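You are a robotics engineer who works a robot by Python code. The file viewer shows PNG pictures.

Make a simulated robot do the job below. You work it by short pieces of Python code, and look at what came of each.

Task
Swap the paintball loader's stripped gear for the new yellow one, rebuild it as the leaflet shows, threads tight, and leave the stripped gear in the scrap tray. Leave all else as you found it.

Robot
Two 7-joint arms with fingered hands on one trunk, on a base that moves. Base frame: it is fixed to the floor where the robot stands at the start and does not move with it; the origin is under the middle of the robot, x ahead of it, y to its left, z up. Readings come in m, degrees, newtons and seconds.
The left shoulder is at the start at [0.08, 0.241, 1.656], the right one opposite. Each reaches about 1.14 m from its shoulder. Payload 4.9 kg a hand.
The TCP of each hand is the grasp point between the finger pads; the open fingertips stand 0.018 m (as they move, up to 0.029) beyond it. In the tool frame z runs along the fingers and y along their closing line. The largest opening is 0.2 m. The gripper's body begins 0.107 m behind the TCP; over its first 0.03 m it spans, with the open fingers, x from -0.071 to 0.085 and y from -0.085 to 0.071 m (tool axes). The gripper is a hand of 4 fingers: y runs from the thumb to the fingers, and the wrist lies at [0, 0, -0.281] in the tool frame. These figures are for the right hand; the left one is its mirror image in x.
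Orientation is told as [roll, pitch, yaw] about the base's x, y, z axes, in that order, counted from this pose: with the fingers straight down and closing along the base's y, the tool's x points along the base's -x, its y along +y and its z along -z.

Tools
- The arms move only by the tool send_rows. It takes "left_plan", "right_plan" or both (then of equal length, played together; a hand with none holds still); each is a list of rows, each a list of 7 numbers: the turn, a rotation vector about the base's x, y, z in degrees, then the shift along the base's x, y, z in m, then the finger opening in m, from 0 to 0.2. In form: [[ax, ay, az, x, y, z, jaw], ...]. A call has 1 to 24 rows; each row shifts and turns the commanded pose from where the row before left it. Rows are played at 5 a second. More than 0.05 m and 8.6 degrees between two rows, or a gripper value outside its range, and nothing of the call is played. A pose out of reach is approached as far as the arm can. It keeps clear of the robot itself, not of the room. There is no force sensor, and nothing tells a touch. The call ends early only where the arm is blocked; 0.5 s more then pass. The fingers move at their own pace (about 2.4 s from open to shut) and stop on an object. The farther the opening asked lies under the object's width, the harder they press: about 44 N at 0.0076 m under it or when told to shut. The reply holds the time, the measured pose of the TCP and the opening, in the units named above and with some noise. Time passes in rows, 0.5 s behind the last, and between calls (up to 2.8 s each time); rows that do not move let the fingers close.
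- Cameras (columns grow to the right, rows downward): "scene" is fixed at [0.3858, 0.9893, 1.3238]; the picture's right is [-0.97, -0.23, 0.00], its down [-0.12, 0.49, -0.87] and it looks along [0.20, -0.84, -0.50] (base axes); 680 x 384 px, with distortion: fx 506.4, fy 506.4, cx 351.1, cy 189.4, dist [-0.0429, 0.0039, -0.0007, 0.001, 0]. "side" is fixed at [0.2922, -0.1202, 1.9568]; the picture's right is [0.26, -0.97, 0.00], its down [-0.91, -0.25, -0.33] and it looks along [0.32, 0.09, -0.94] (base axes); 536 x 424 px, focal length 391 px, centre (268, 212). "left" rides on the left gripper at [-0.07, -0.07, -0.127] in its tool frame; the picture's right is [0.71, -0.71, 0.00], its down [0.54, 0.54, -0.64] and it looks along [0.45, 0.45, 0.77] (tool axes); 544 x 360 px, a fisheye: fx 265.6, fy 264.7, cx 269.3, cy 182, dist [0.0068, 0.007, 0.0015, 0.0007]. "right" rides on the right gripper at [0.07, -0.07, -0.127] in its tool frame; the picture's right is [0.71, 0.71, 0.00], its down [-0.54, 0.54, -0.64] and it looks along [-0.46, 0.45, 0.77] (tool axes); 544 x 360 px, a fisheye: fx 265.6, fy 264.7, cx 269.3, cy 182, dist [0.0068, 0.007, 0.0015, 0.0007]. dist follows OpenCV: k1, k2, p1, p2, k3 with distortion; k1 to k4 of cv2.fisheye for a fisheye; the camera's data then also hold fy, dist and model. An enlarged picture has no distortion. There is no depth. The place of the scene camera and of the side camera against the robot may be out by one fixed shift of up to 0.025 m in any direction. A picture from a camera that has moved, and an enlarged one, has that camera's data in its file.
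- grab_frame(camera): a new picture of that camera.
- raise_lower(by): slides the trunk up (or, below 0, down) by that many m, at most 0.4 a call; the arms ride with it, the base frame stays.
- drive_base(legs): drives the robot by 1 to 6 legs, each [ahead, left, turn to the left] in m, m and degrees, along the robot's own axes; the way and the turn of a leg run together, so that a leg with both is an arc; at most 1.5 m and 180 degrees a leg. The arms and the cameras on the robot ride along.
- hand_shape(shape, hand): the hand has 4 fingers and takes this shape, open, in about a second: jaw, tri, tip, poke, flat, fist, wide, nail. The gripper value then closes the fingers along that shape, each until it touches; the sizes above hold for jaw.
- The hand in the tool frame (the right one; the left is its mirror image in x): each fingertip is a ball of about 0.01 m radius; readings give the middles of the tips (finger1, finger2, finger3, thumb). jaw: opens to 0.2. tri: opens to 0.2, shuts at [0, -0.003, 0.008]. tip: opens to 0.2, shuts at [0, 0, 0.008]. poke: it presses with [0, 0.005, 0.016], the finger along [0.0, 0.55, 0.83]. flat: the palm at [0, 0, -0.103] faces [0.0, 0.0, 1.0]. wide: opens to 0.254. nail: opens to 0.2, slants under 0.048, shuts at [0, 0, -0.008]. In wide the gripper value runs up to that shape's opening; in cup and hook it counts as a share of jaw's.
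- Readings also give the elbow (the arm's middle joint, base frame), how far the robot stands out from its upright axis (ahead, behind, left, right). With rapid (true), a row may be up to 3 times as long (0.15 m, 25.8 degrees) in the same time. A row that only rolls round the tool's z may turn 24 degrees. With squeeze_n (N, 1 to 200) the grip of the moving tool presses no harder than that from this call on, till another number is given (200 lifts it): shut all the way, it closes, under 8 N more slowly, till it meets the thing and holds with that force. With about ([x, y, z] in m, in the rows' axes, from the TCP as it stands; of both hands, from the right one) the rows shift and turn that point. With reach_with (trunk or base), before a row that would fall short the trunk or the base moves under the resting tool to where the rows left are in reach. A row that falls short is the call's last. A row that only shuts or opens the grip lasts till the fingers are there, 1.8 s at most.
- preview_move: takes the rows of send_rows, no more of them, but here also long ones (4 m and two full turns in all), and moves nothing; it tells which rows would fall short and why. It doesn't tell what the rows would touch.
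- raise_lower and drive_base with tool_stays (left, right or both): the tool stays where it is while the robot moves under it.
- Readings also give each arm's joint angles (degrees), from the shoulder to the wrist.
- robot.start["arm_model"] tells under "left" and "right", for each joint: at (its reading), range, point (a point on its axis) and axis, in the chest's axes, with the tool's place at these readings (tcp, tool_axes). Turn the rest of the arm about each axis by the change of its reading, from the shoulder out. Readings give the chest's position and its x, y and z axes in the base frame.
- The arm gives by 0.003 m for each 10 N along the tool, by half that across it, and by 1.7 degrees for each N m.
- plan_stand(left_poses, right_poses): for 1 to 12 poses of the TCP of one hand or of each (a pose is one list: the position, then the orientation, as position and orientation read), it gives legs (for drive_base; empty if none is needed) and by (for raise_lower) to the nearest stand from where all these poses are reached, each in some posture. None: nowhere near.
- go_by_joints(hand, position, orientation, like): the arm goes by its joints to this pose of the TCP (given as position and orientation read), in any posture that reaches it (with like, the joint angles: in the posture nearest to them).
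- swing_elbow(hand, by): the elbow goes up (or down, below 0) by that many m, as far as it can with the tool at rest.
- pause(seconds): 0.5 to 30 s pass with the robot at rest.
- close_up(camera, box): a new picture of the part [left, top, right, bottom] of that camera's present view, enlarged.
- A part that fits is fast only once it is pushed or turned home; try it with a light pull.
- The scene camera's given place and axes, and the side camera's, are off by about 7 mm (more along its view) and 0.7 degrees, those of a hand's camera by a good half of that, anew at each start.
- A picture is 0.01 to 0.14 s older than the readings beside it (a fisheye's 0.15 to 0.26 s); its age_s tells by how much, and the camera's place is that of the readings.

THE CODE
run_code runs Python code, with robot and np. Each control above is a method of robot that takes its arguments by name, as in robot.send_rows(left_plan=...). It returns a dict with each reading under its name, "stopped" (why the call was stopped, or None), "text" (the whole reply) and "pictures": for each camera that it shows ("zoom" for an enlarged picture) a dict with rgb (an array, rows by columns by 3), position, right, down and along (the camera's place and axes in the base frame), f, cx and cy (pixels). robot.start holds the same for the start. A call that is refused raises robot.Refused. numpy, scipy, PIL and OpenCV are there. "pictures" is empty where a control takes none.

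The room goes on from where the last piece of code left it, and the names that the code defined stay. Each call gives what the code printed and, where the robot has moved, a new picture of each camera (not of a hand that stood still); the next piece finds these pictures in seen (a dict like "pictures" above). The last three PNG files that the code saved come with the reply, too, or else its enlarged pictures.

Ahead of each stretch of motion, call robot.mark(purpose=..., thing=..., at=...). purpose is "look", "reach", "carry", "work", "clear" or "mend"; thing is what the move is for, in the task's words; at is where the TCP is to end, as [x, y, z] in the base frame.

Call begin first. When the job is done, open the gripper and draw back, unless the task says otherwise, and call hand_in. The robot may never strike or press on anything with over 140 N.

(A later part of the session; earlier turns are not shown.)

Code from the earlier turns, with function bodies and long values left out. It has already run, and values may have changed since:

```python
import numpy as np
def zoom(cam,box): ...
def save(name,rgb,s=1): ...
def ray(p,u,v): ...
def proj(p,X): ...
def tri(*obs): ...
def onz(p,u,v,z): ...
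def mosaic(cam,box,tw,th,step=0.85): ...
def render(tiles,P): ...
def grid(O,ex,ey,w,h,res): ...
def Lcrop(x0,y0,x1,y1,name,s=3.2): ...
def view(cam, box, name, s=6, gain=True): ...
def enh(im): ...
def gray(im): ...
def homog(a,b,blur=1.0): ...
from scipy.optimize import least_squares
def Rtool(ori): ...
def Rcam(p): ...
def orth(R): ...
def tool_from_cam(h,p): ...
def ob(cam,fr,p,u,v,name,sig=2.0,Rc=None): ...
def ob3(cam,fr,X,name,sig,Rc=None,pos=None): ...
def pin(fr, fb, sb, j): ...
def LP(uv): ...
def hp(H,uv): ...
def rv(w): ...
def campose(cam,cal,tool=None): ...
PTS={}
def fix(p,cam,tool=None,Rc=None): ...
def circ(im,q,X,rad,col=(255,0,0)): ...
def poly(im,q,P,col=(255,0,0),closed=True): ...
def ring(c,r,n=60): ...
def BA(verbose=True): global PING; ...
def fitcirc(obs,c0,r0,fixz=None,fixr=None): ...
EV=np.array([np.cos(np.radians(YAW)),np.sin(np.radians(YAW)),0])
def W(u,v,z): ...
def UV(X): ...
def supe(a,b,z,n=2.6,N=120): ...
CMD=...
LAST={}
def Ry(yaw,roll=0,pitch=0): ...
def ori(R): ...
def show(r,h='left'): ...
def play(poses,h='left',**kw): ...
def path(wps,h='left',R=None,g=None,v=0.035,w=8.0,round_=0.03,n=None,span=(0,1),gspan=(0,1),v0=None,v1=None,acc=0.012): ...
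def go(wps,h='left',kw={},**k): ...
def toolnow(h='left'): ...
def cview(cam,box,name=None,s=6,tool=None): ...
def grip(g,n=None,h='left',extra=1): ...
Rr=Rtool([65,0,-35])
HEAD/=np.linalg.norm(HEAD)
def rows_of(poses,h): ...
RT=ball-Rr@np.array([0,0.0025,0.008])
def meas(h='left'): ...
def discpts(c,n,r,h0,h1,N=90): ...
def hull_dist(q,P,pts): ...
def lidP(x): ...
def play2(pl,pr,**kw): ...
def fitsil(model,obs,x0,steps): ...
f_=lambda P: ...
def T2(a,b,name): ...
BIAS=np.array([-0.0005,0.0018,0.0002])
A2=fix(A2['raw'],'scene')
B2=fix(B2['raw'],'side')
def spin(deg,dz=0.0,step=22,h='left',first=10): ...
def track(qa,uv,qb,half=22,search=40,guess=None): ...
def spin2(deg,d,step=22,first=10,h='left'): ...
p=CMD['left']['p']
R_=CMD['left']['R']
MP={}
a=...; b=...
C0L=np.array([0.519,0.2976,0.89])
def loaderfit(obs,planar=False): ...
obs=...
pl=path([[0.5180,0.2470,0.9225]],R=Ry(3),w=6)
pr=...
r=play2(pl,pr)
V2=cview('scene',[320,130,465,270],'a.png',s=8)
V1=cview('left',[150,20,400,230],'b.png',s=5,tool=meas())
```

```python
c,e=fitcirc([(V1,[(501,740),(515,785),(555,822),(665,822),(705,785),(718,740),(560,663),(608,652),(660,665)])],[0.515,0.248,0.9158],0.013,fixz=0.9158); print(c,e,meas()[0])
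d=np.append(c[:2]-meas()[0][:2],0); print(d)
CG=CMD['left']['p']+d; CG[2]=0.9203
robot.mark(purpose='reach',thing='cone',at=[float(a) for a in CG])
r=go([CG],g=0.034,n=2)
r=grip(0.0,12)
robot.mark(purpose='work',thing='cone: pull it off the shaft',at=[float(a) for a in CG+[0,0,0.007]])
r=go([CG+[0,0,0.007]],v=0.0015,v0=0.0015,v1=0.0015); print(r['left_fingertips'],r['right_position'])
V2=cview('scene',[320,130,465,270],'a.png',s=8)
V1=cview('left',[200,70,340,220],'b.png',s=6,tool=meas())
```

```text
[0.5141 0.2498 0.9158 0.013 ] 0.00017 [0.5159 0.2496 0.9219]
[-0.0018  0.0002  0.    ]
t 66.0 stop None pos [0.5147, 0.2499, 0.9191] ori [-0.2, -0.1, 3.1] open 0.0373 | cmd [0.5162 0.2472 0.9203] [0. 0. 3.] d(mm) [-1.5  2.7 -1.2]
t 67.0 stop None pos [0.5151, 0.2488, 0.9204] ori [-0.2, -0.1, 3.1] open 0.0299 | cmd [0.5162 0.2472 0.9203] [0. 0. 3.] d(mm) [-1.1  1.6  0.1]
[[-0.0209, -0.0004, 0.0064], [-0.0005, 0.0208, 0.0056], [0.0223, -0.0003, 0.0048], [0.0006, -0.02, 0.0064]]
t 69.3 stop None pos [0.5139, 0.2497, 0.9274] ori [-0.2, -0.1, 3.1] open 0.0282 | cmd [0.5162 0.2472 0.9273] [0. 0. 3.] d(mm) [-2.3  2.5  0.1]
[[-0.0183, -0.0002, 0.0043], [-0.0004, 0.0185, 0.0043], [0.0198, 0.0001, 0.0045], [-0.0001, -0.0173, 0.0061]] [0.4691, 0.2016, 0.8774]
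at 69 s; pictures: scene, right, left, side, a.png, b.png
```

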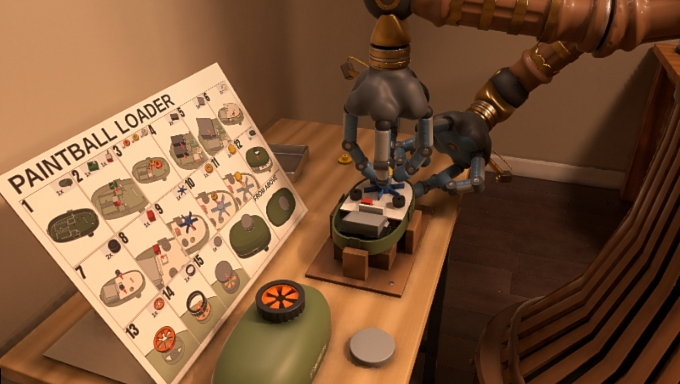

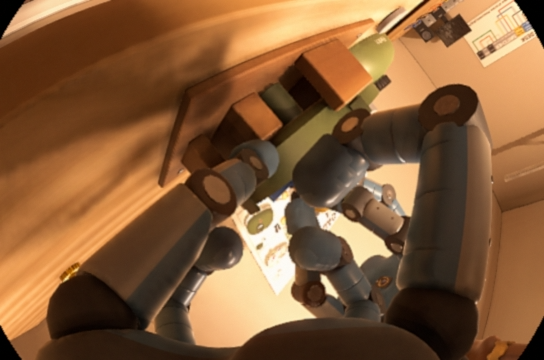

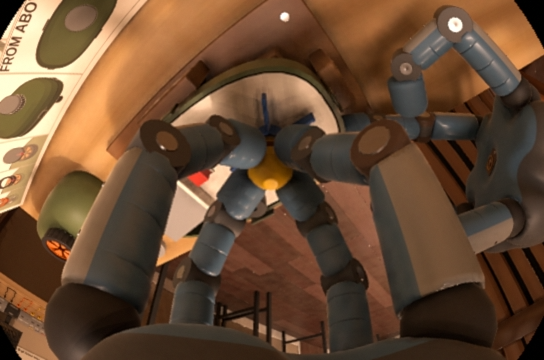

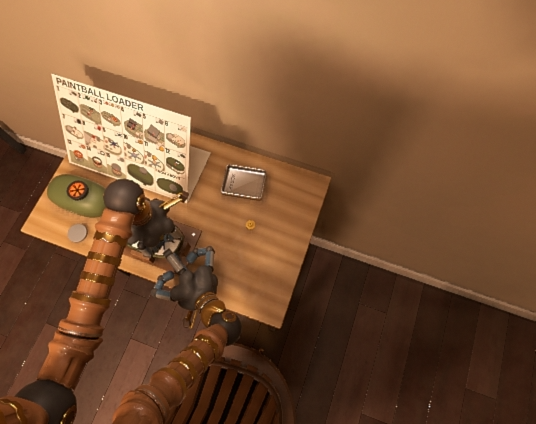

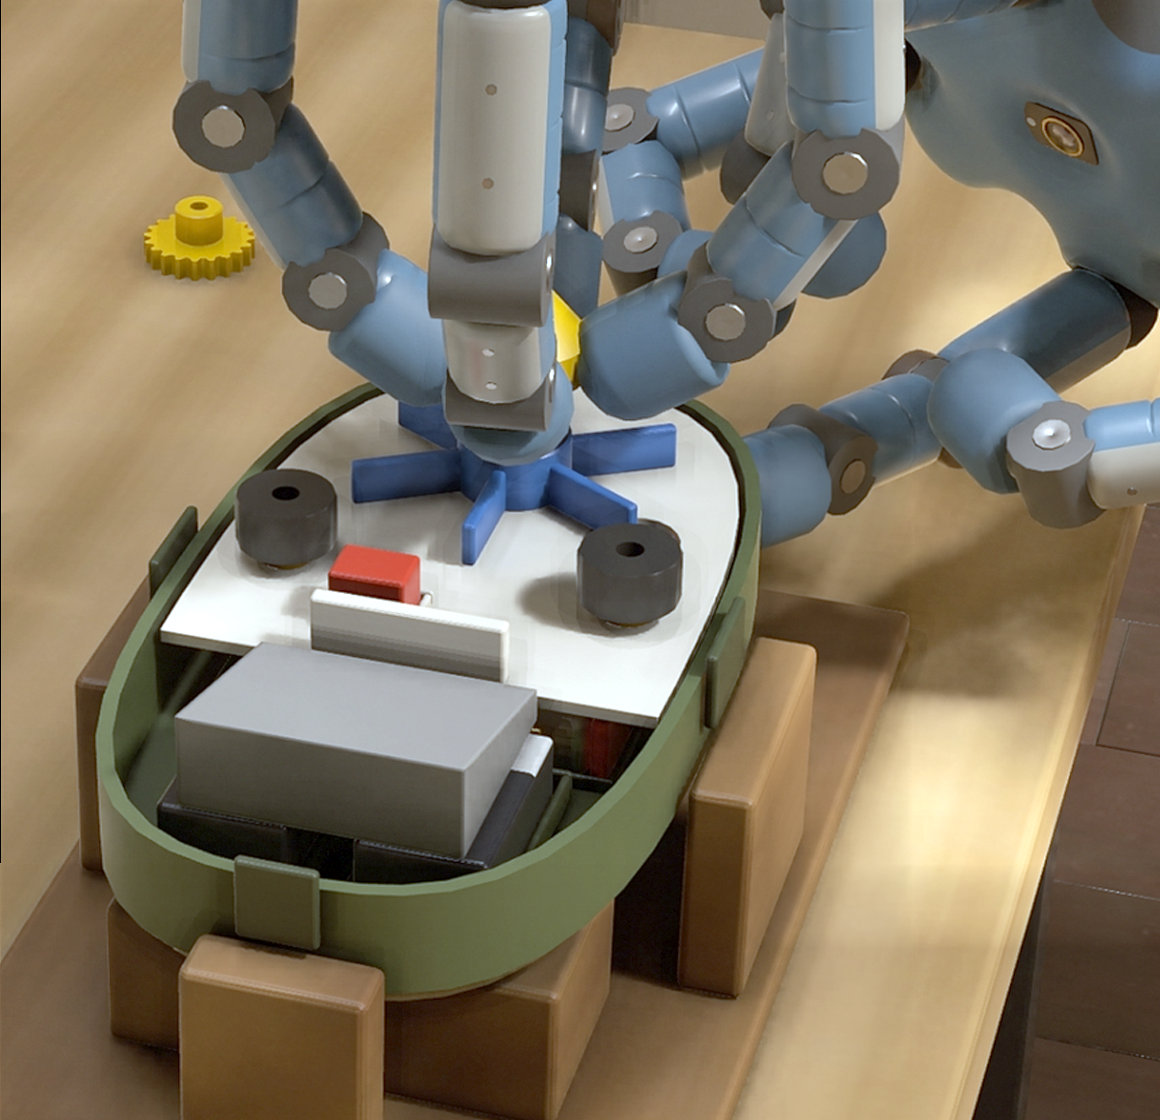

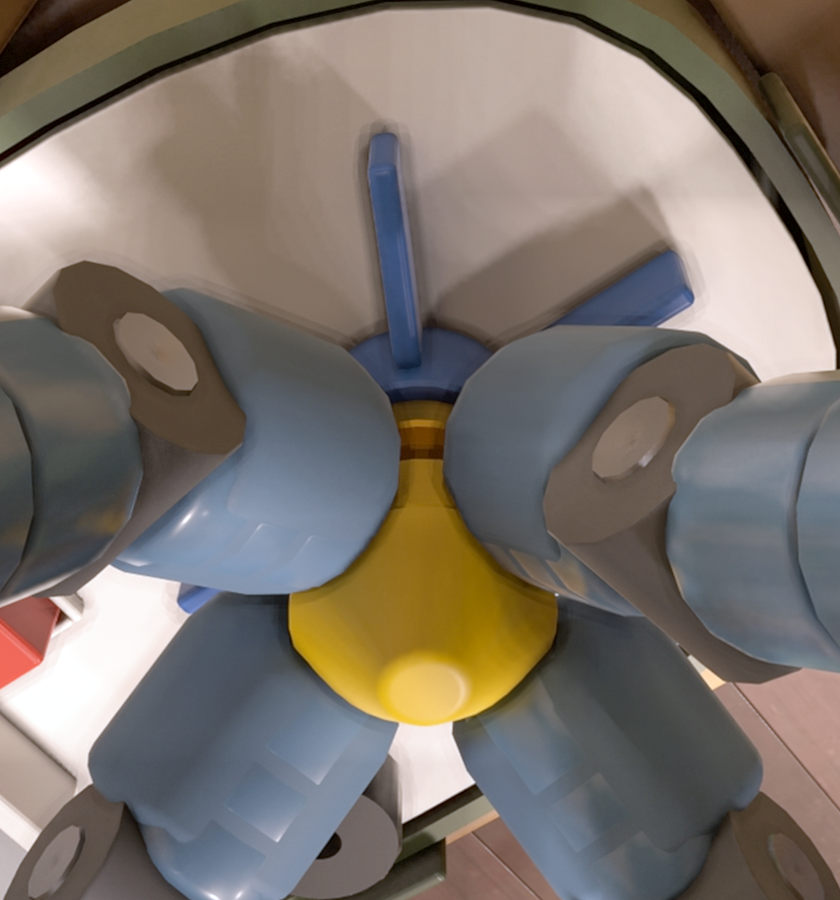

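```python
t,R=meas()
def onplane(q,u,v,P,n):
    o,d=ray(q,u,v); return o+d*((P-o)@n)/(d@n)
def tl(q,u,v,yoff): return R.T@(onplane(q,u,v,t+R[:,1]*yoff,R[:,1])-t)
print('f1 mid',tl(V2,223,126,0.011),'dist',tl(V2,327,289,0.0101))
print('f3 mid',tl(V2,845,172,0.011),'dist',tl(V2,725,319,0.0101))
for uv in [(330,345),(340,362),(380,388),(415,403),(435,402)]: print('f1 outline',tl(V2,*uv,0.005))
for uv in [(730,375),(715,388),(680,403),(640,419),(615,417),(595,402),(582,375),(579,345),(590,322),(640,295)]: print('f3 outline',tl(V2,*uv,0.005),tl(V2,*uv,0.0))
c,e=fitcirc([(V1,[(289,615),(300,652),(335,692),(380,718),(470,715),(520,685),(550,650),(557,615),(425,506)])],[0.514,0.249,0.923],0.013,fixr=0.013); print(c,e,R.T@(c[:3]-t))
```

```text
f1 mid [-0.0607  0.011  -0.0468] dist [-0.0396  0.0101 -0.0115]
f3 mid [ 0.0628  0.011  -0.0471] dist [ 0.0413  0.0101 -0.0121]
f1 outline [-0.0397  0.005   0.0042]
f1 outline [-0.0376  0.005   0.008 ]
f1 outline [-0.0292  0.005   0.0133]
f1 outline [-0.0218  0.005   0.0162]
f1 outline [-0.0176  0.005   0.0155]
f3 outline [0.0427 0.005  0.0033] [0.0425 0.     0.0061]
f3 outline [0.0399 0.005  0.0066] [ 0.0396 -0.      0.0094]
f3 outline [0.0329 0.005  0.0108] [0.0326 0.     0.0136]
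f3 outline [0.0249 0.005  0.0154] [ 0.0246 -0.      0.0182]
f3 outline [0.0198 0.005  0.0154] [0.0194 0.     0.0182]
f3 outline [0.0155 0.005  0.0123] [ 0.0151 -0.      0.0151]
f3 outline [0.0126 0.005  0.0062] [0.0122 0.     0.009 ]
f3 outline [ 0.0117  0.005  -0.0007] [0.0113 0.     0.002 ]
f3 outline [ 0.0138  0.005  -0.0062] [ 0.0133 -0.     -0.0035]
f3 outline [ 0.0236  0.005  -0.0133] [ 0.0233  0.     -0.0107]
[0.5131 0.2501 0.9261 0.013 ] 0.00015 [0.0008 0.0004 0.0013]
at 69 s; pictures: none, as the robot has not moved
```

```python
CONEP=np.array([0.605,0.123,0.8365])
robot.mark(purpose='carry',thing='cone, to the table',at=[float(a) for a in CONEP])
pR=CMD['right']['p'].copy(); pL=CMD['left']['p'].copy()
pr=path([pR-HEAD*0.12+[0,0,0.01],[0.48,-0.38,1.03]],'right',v=0.048,round_=0.08,v0=0.005)
pl=path([pL+[0,0,0.028]],v=0.006,v0=0.003,v1=0.006)
CMD['left']['p']=pl[-1][0]; pl+=path([pL+[0.01,-0.01,0.045],CONEP+[0,0.01,0.11],CONEP+[0,0,0.04],CONEP],v=0.03,v0=0.008,v1=0.003,acc=0.007); CMD['left']['p']=pL
print(len(pl),len(pr),robot.preview_move(right_plan=rows_of(pr,'right'))['text'])
r=play2(pl,pr,squeeze_n=8); print(r['left_fingertips'])
V1=cview('left',[200,90,340,220],'a.png',s=6,tool=meas())
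A3=cview('scene',[320,130,435,270],'b.png',s=10)
B3=cview('side',[100,195,210,280],'c.png',s=12)
```

```text
17 17 every row is in reach
right fingertips at the last pose, as now bent (base frame): [[0.431, -0.388, 1.048], [0.467, -0.395, 1.079], [0.486, -0.427, 1.048], [0.483, -0.373, 1.027]]
t 73.8 stop None pos [0.6045, 0.1231, 0.8371] ori [-0.3, -0.1, 3.0] open 0.027 | cmd [0.605  0.123  0.8365] [0. 0. 3.] d(mm) [-0.5  0.1  0.6]
t 73.8 stop None pos [0.479, -0.3779, 1.0313] ori [64.9, 0.0, -35.2] open 0.0001 | cmd [ 0.48 -0.38  1.03] [ 65.   0. -35.] d(mm) [-1.   2.1  1.3]
[[-0.018, -0.0002, 0.0054], [0.0, 0.0191, 0.0055], [0.0198, 0.0001, 0.0045], [-0.0001, -0.0173, 0.0061]]
at 74 s; pictures: scene, right, left, side, a.png, b.png, c.png
```

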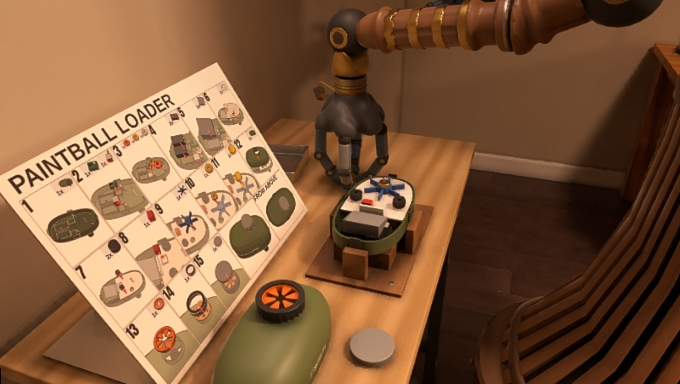

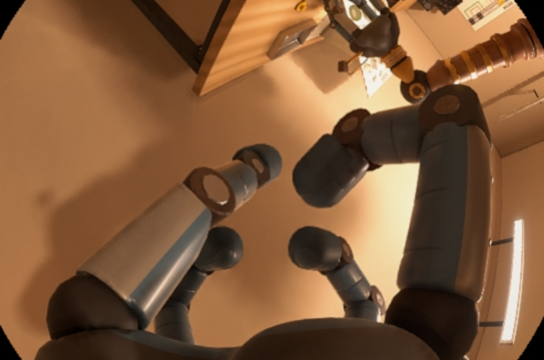

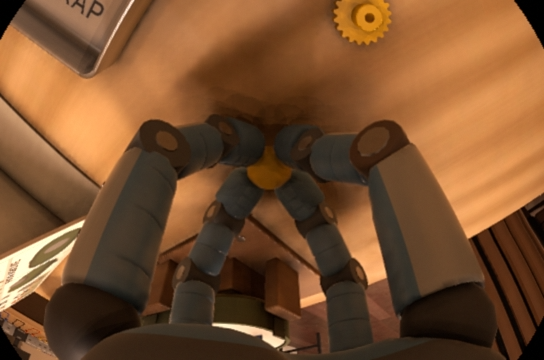

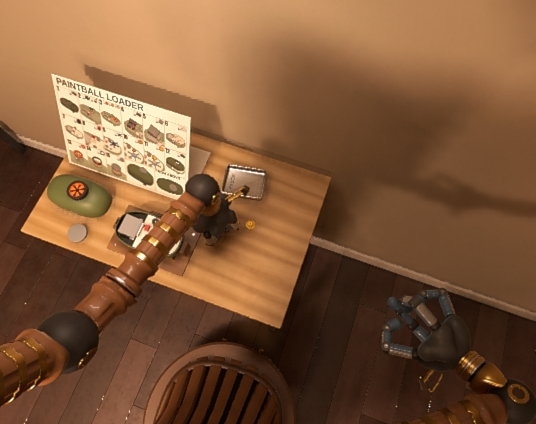

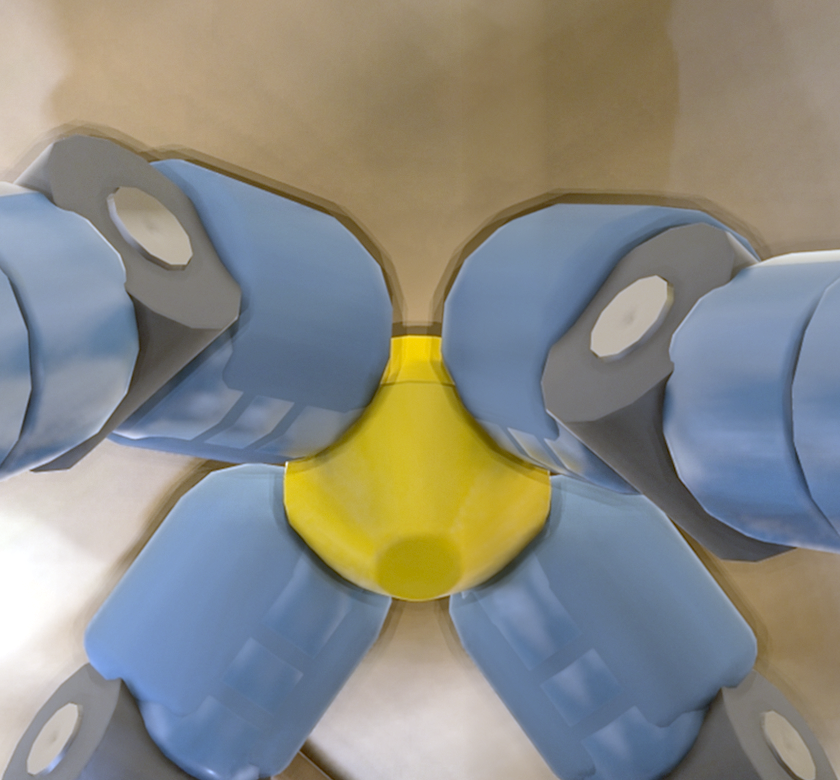

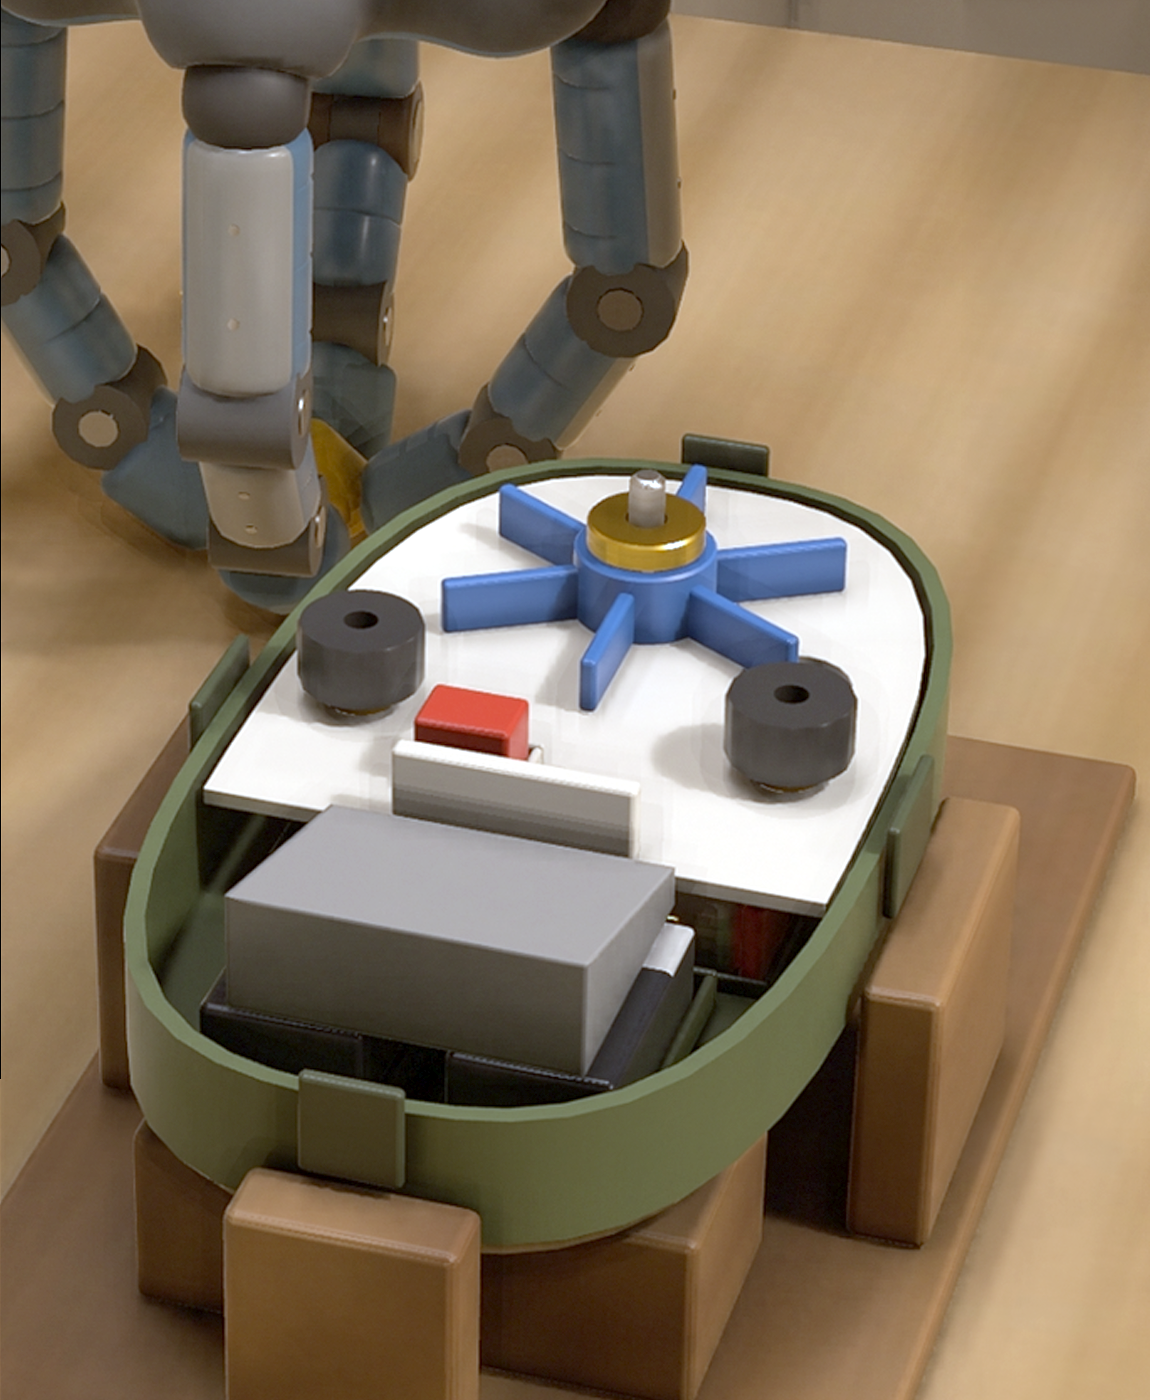

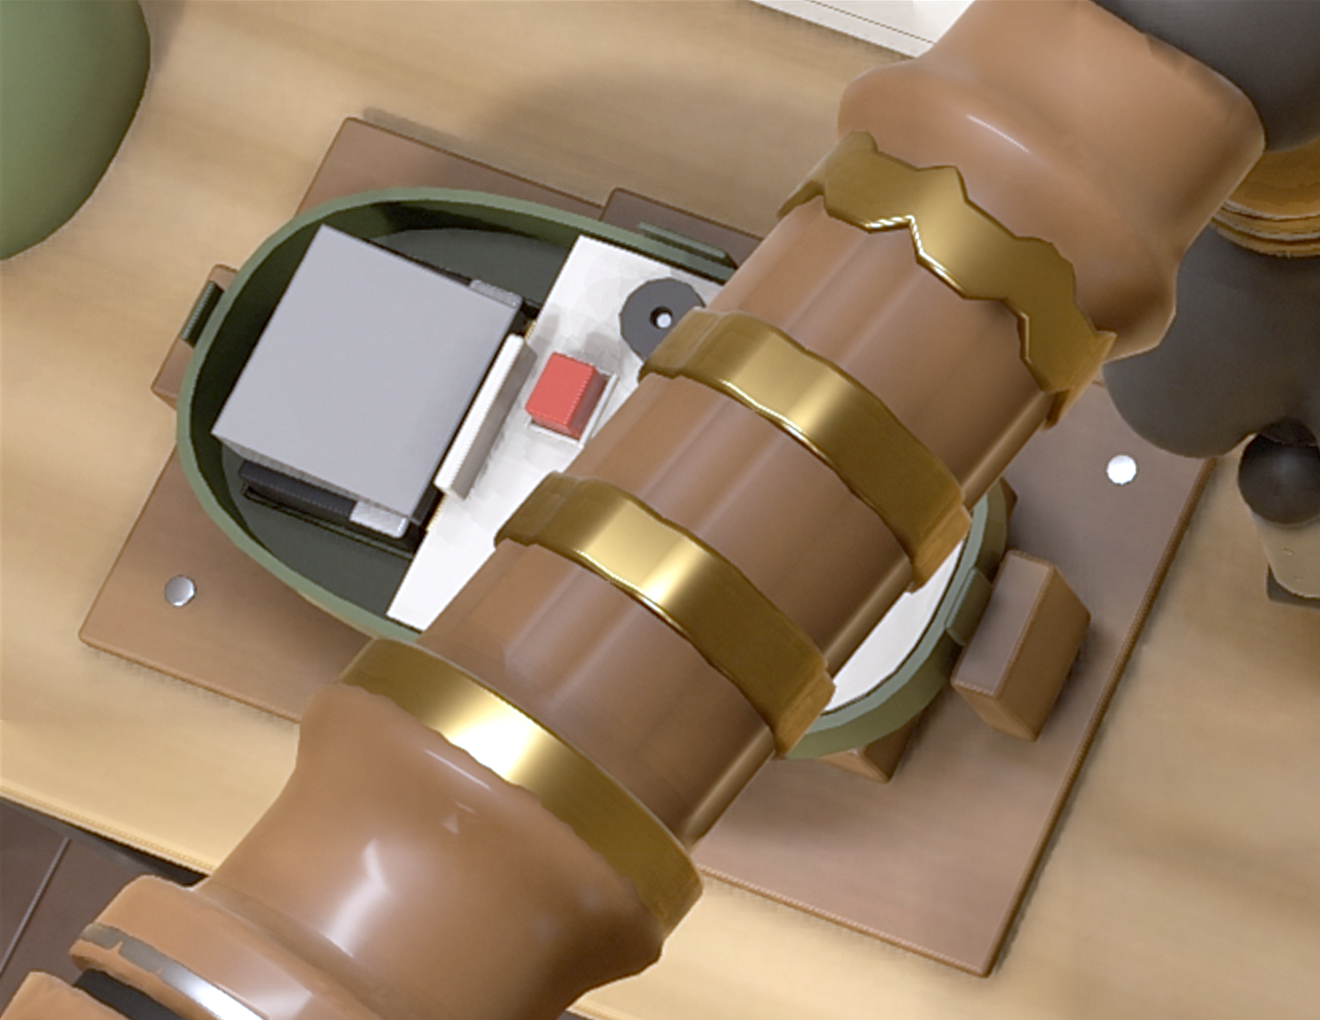

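```python
p=CMD['left']['p'].copy(); R_=CMD['left']['R']
robot.mark(purpose='clear',thing='cone',at=[0.605,0.123,0.87])
r=play([(p+[0,0,dz],R_,g) for dz,g in[(0,0.020),(0.0005,0.024),(0.0015,0.029),(0.002,0.036),(0.003,0.042)]])
robot.mark(purpose='reach',thing='paddle with its washer',at=[0.515,0.248,0.90])
r=go([p+[0,0,0.08],[0.53,0.225,0.985]],R=Ry(-25),v=0.035,span=(0.3,1),g=0.06,gspan=(0.3,1))
r=robot.hand_shape(shape='nail',hand='left'); LAST.update(r); print(r['text']); CMD['left']['g']=r['left_opening']
V2=cview('scene',[270,40,520,270],'a.png',s=5)
```

```text
t 76.4 stop None pos [0.6039, 0.1245, 0.8382] ori [-0.3, 0.0, 3.1] open 0.0429 | cmd [0.605  0.123  0.8395] [0. 0. 3.] d(mm) [-1.1  1.5 -1.3]
t 78.6 stop None pos [0.5294, 0.2276, 0.9853] ori [-0.1, -0.2, -25.1] open 0.0606 | cmd [0.53  0.225 0.985] [  0.   0. -25.] d(mm) [-0.6  2.6  0.3]
time_s: 79.5
left_position: [0.5297, 0.2273, 0.9851]
left_orientation: [-0.2, 0.0, -25.0]
left_opening: 0.1926
left_shape: nail
left_fingertips: [[-0.1354, 0.0, -0.0039], [-0.0002, 0.1092, 0.0091], [0.1346, 0.0, -0.0058], [-0.0001, -0.1094, 0.0096]]
left_joint angles: [16.4, -0.8, -17.9, 104.5, -0.2, -103.7, 66.5]
left_elbow: [0.115, 0.2405, 1.2074]
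right_position: [0.4792, -0.3778, 1.0314]
right_orientation: [64.9, 0.1, -35.2]
right_opening: 0.0001
right_shape: poke
right_fingertips: [[0.0339, -0.0008, -0.0386], [-0.0001, 0.0348, -0.0389], [-0.0339, -0.0003, -0.039], [0.0006, -0.0004, 0.0078]]
right_joint angles: [84.4, -4.0, -28.2, 91.6, 60.9, -108.1, -101.2]
right_elbow: [0.1009, -0.245, 1.2067]
trunk travel left (down, up): [-0.674, 0.166]
robot x, y, heading: [-0.0003, -0.0005, -0.1]
stands out: [0.667, 0.3, 0.34, 0.648]
chest position: [0.0037, -0.0016, 1.6558]
chest axes: [[1.0, 0.0, -0.0024], [0.0, 1.0, 0.0007], [0.0024, -0.0007, 1.0]]
at 80 s; pictures: scene, left, side, a.png
```

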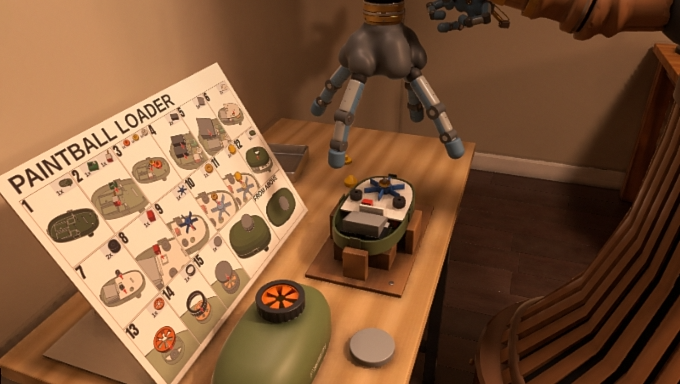

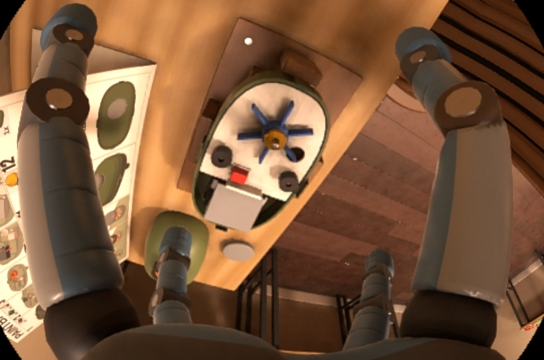

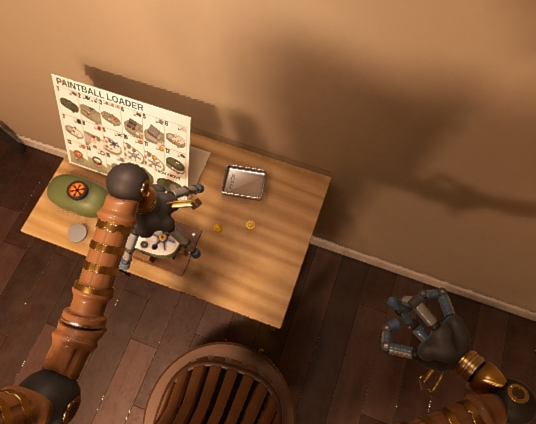

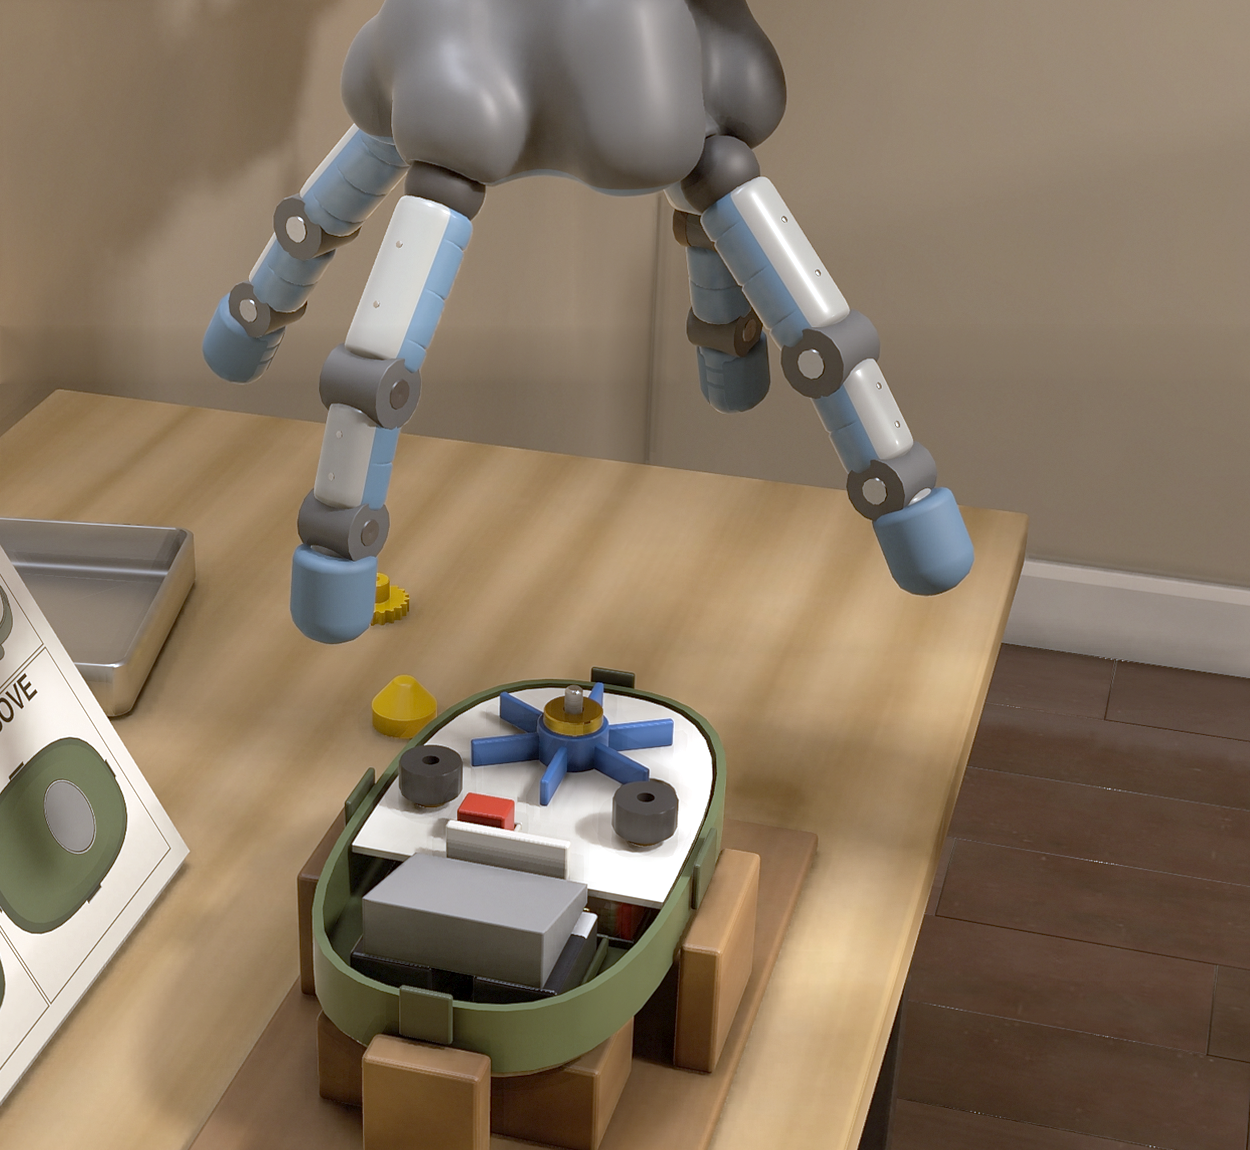

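```python
V1=cview('left',[185,60,345,240],'a.png',s=7,tool=meas())
obs=[(A3,k,uv) for k,uv in [('nutF',(361,620)),('nutN',(791,693)),('plateF',(204,792)),('plateN',(825,906)),('rampA',(224,895)),('rampB',(585,966)),('rampC',(674,868)),('ribF',(394,752)),('ribN',(635,795))]]
obs+=[(B3,k,uv) for k,uv in [('plateF',(580,236)),('plateN',(387,614)),('rampA',(323,226)),('rampB',(213,431)),('rampC',(417,521)),('nutF',(662,316))]]
TL_,xL=loaderfit(obs); print(TL_(MP['cone']),TL_(MP['nutF']),TL_(MP['nutN']))
```

```text
shift mm [ 0.2 -0.1 -0.1] rot deg [ 0.1   0.26 -2.7 ] rms mm 0.22
[0.5156 0.248  0.9276] [0.5551 0.2863 0.9035] [0.4838 0.2931 0.9035]
at 80 s; pictures: a.png
```

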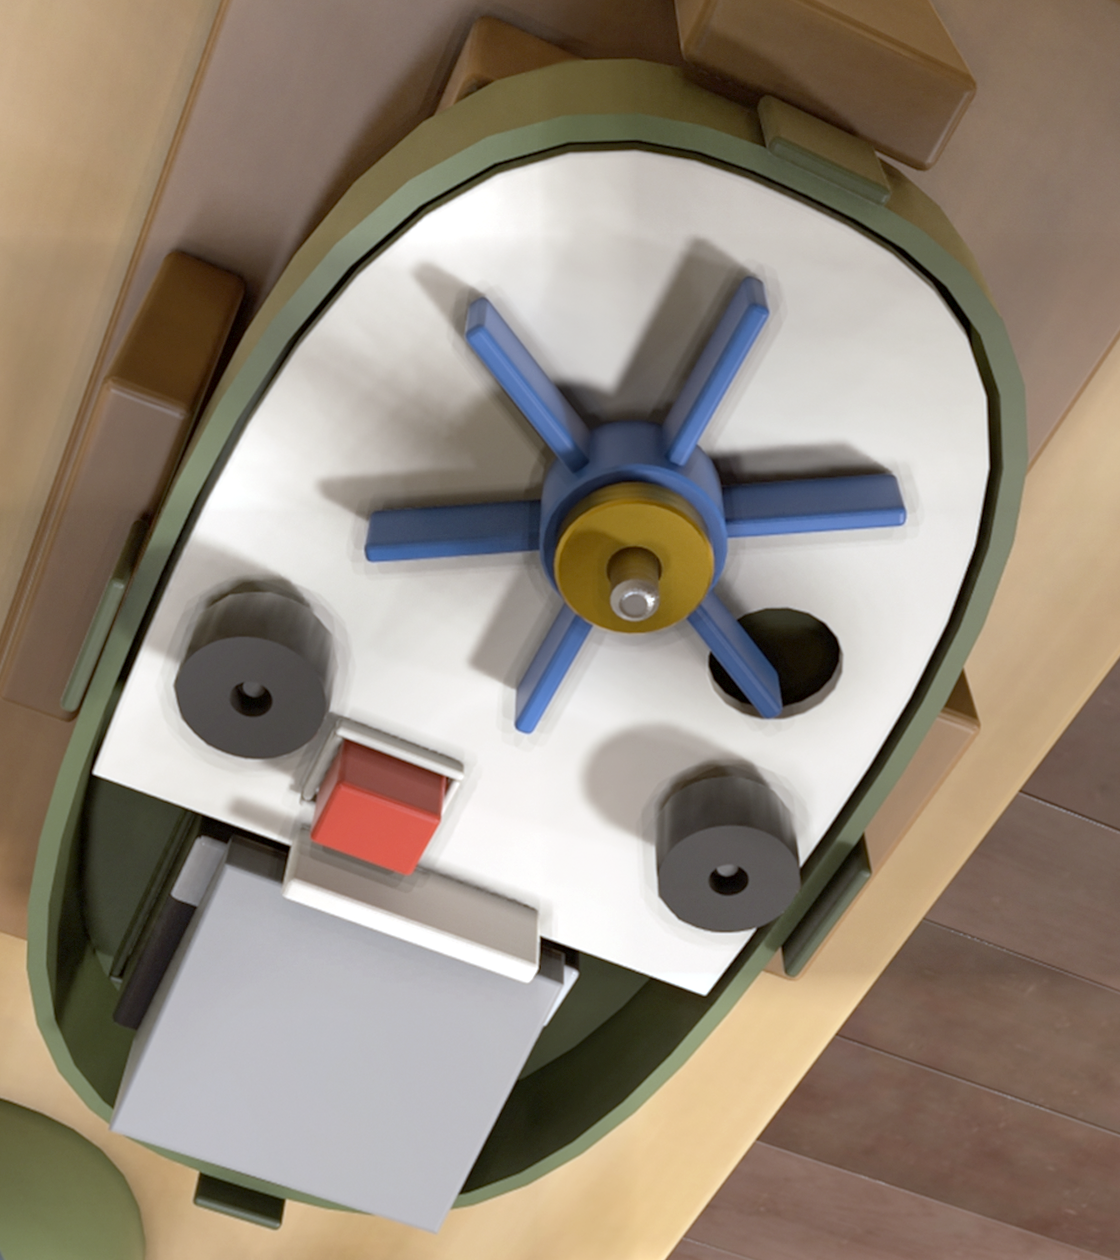

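```python
bl=np.array([onz(V1,*uv,0.8988) for uv in [(476,327),(758,309),(901,516),(771,709),(524,728),(368,552)]]); c=bl.mean(0); print(c,np.linalg.norm(bl-c,axis=1),np.degrees(np.arctan2((bl-c)[:,1],(bl-c)[:,0])))
print('shaft top',tri((A3,647,477),(V1,635,603)),'washer',fitcirc([(V1,[(556,565),(580,515),(635,501),(690,518),(713,565),(690,615),(635,632),(580,615)]),(A3,[(587,518),(610,496),(690,500),(705,520),(680,540),(645,545),(610,540)])],[0.515,0.248,0.907],0.01))
print('hub',fitcirc([(V1,[(541,540),(560,492),(600,468),(650,466),(700,490),(724,540)]),(A3,[(574,550),(590,570),(640,580),(700,568),(717,548)])],[0.515,0.248,0.902],0.012))
SH=np.array([0.5155,0.2481,0])
r=go([SH-BIAS+[0,0,0.945]],R=Ry(-95.6),g=0.036,n=11,gspan=(0,0.3))
print(r['left_fingertips'])
V2=cview('scene',[320,110,450,260],'b.png',s=8)
V1=cview('left',[170,60,370,240],'a.png',s=6,tool=meas())
```

```text
[0.5162 0.2493 0.8988] [0.0345 0.0341 0.0343 0.0339 0.0343 0.0344] [ -36.1677  -95.4065 -156.0964  144.5903   84.8004   24.6775]
shaft top (array([0.5156, 0.2495, 0.9153]), [0.0005, 0.0005]) washer (array([0.5157, 0.2492, 0.9075, 0.0098]), 0.00036)
hub (array([0.5159, 0.2494, 0.9023, 0.012 ]), 0.00042)
t 82.3 stop None pos [0.5152, 0.2497, 0.9438] ori [-0.3, 0.0, -95.5] open 0.05 | cmd [0.516  0.2463 0.9448] [  0.    0.  -95.6] d(mm) [-0.8  3.4 -1. ]
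[[-0.1465, 0.0001, -0.013], [-0.0002, 0.0304, -0.0082], [0.1452, -0.0002, -0.0131], [-0.0003, -0.0343, -0.006]]
at 83 s; pictures: scene, left, side, b.png, a.png
```

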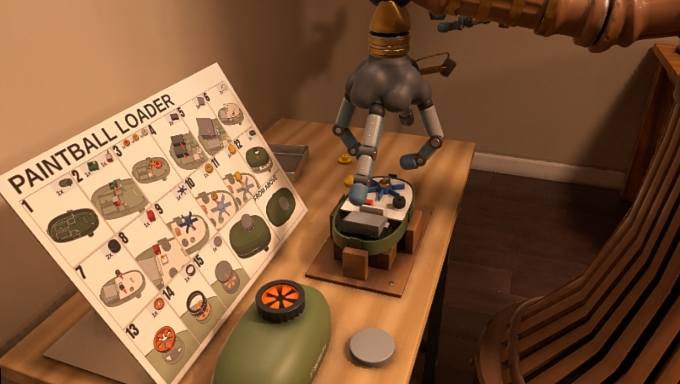

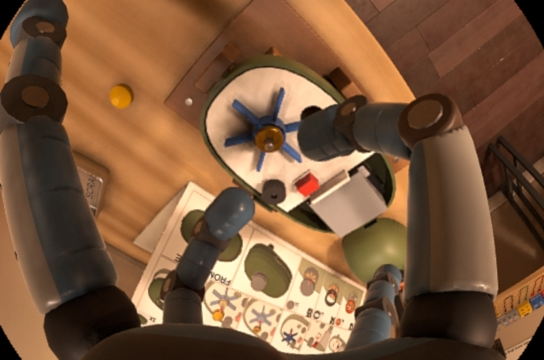

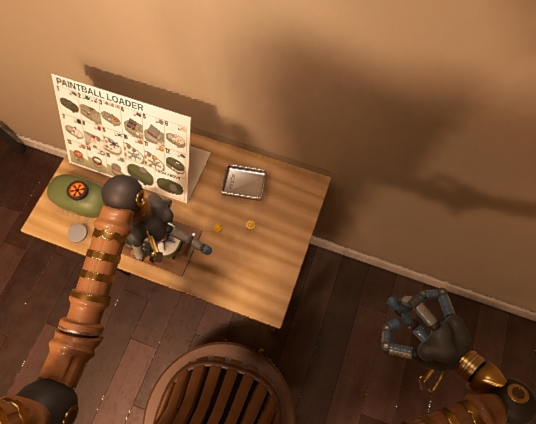

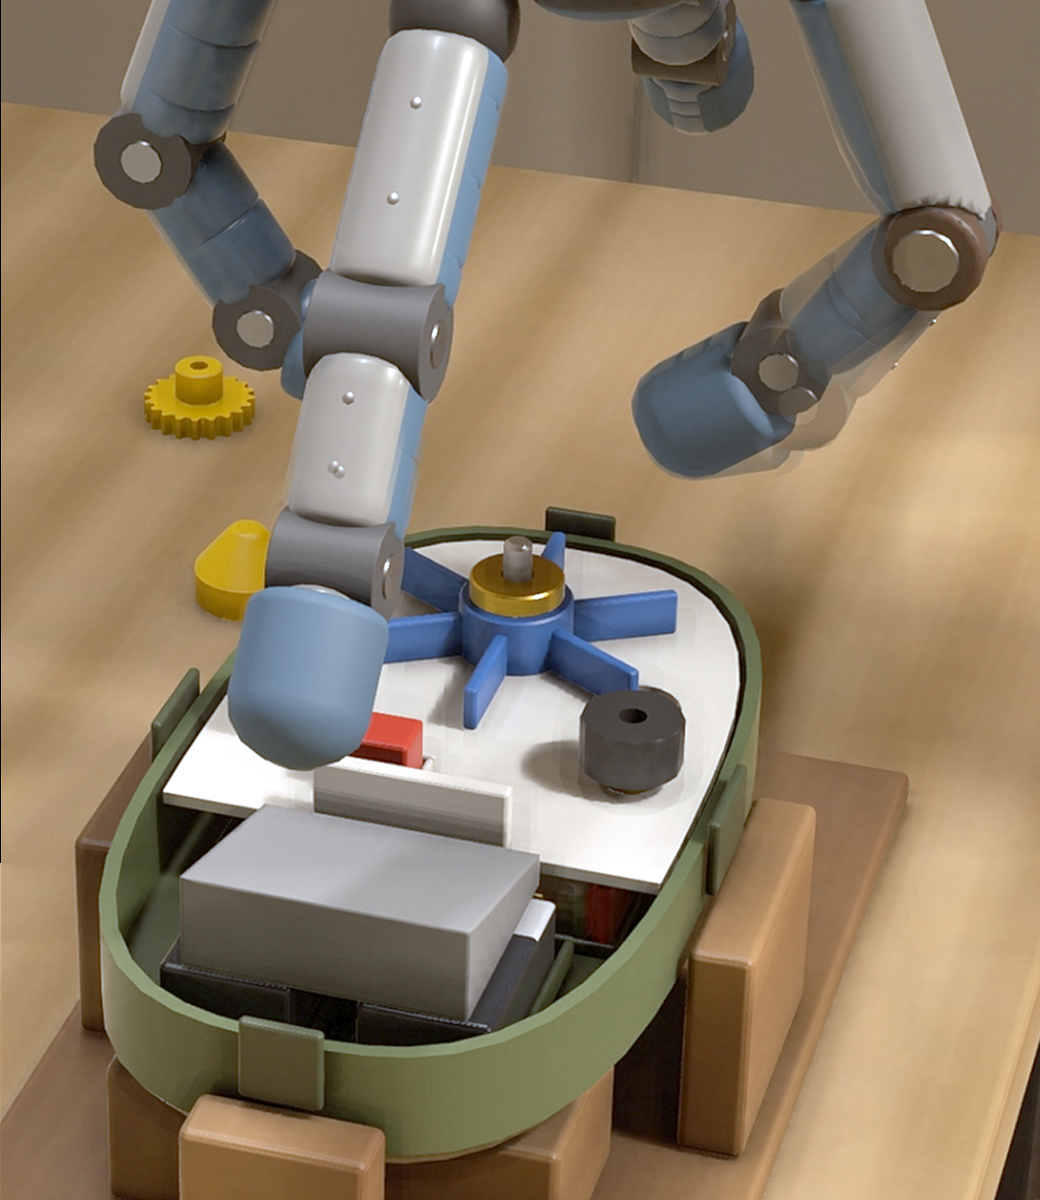

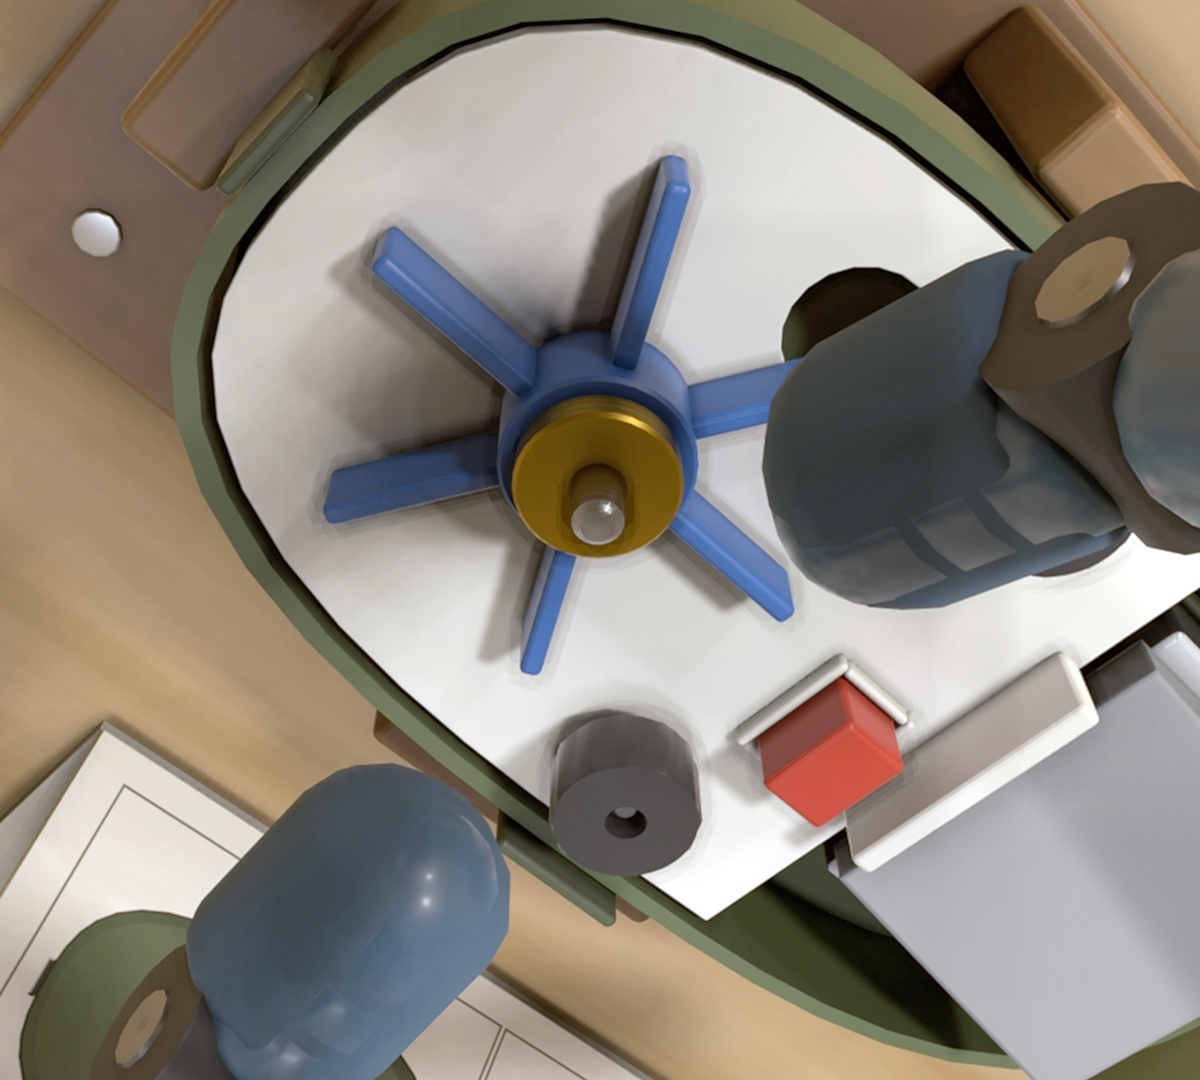

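```python
w,e=fitcirc([(V1,[(513,484),(535,432),(597,410),(660,432),(683,484),(660,537),(598,558),(537,537)])],[0.515,0.248,0.9075],0.01,fixz=0.9075); print(w,e,meas()[0])
d=np.append(w[:2]-meas()[0][:2],0); print(d)
RP=rv(EV*np.radians(3))@Ry(-95.7)
PG=CMD['left']['p']+d+[0,0.0004,0]; PG[2]=0.8945
robot.mark(purpose='reach',thing='paddle with its washer',at=[float(a) for a in PG])
r=go([PG+[0,0,0.02],PG],R=RP,g=0.042,span=(0,0.5),gspan=(0,0.3),v=0.012,v1=0.003,acc=0.004); print(r['left_fingertips'])
V2=cview('scene',[320,140,450,260],'a.png',s=8)
r=grip(0.0,6)
V2=cview('scene',[320,140,450,260],'b.png',s=8)
V1=cview('left',[190,70,360,230],'c.png',s=6,tool=meas())
```

```text
[0.5154 0.2498 0.9075 0.01  ] 9e-05 [0.5152 0.2497 0.9438]
[0.0002 0.0001 0.    ]
t 84.5 stop None pos [0.5158, 0.2502, 0.8927] ori [-0.3, 3.2, -95.7] open 0.0414 | cmd [0.5162 0.2468 0.8945] [ -0.    3.  -95.7] d(mm) [-0.4  3.4 -1.8]
[[-0.1465, 0.0001, -0.013], [0.0006, 0.0304, -0.0087], [0.1445, -0.0004, -0.0117], [-0.0004, -0.0309, -0.0087]]
t 86.4 stop None pos [0.515, 0.2498, 0.8933] ori [-0.2, 3.3, -95.7] open 0.02 | cmd [0.5162 0.2468 0.8945] [ -0.    3.  -95.7] d(mm) [-1.2  3.  -1.2]
[[-0.1289, 0.0001, -0.0016], [-0.0014, 0.0204, -0.0078], [0.1369, 0.0005, -0.0056], [-0.0003, -0.0193, -0.0081]]
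at 86 s; pictures: scene, left, side, a.png, b.png, c.png
```

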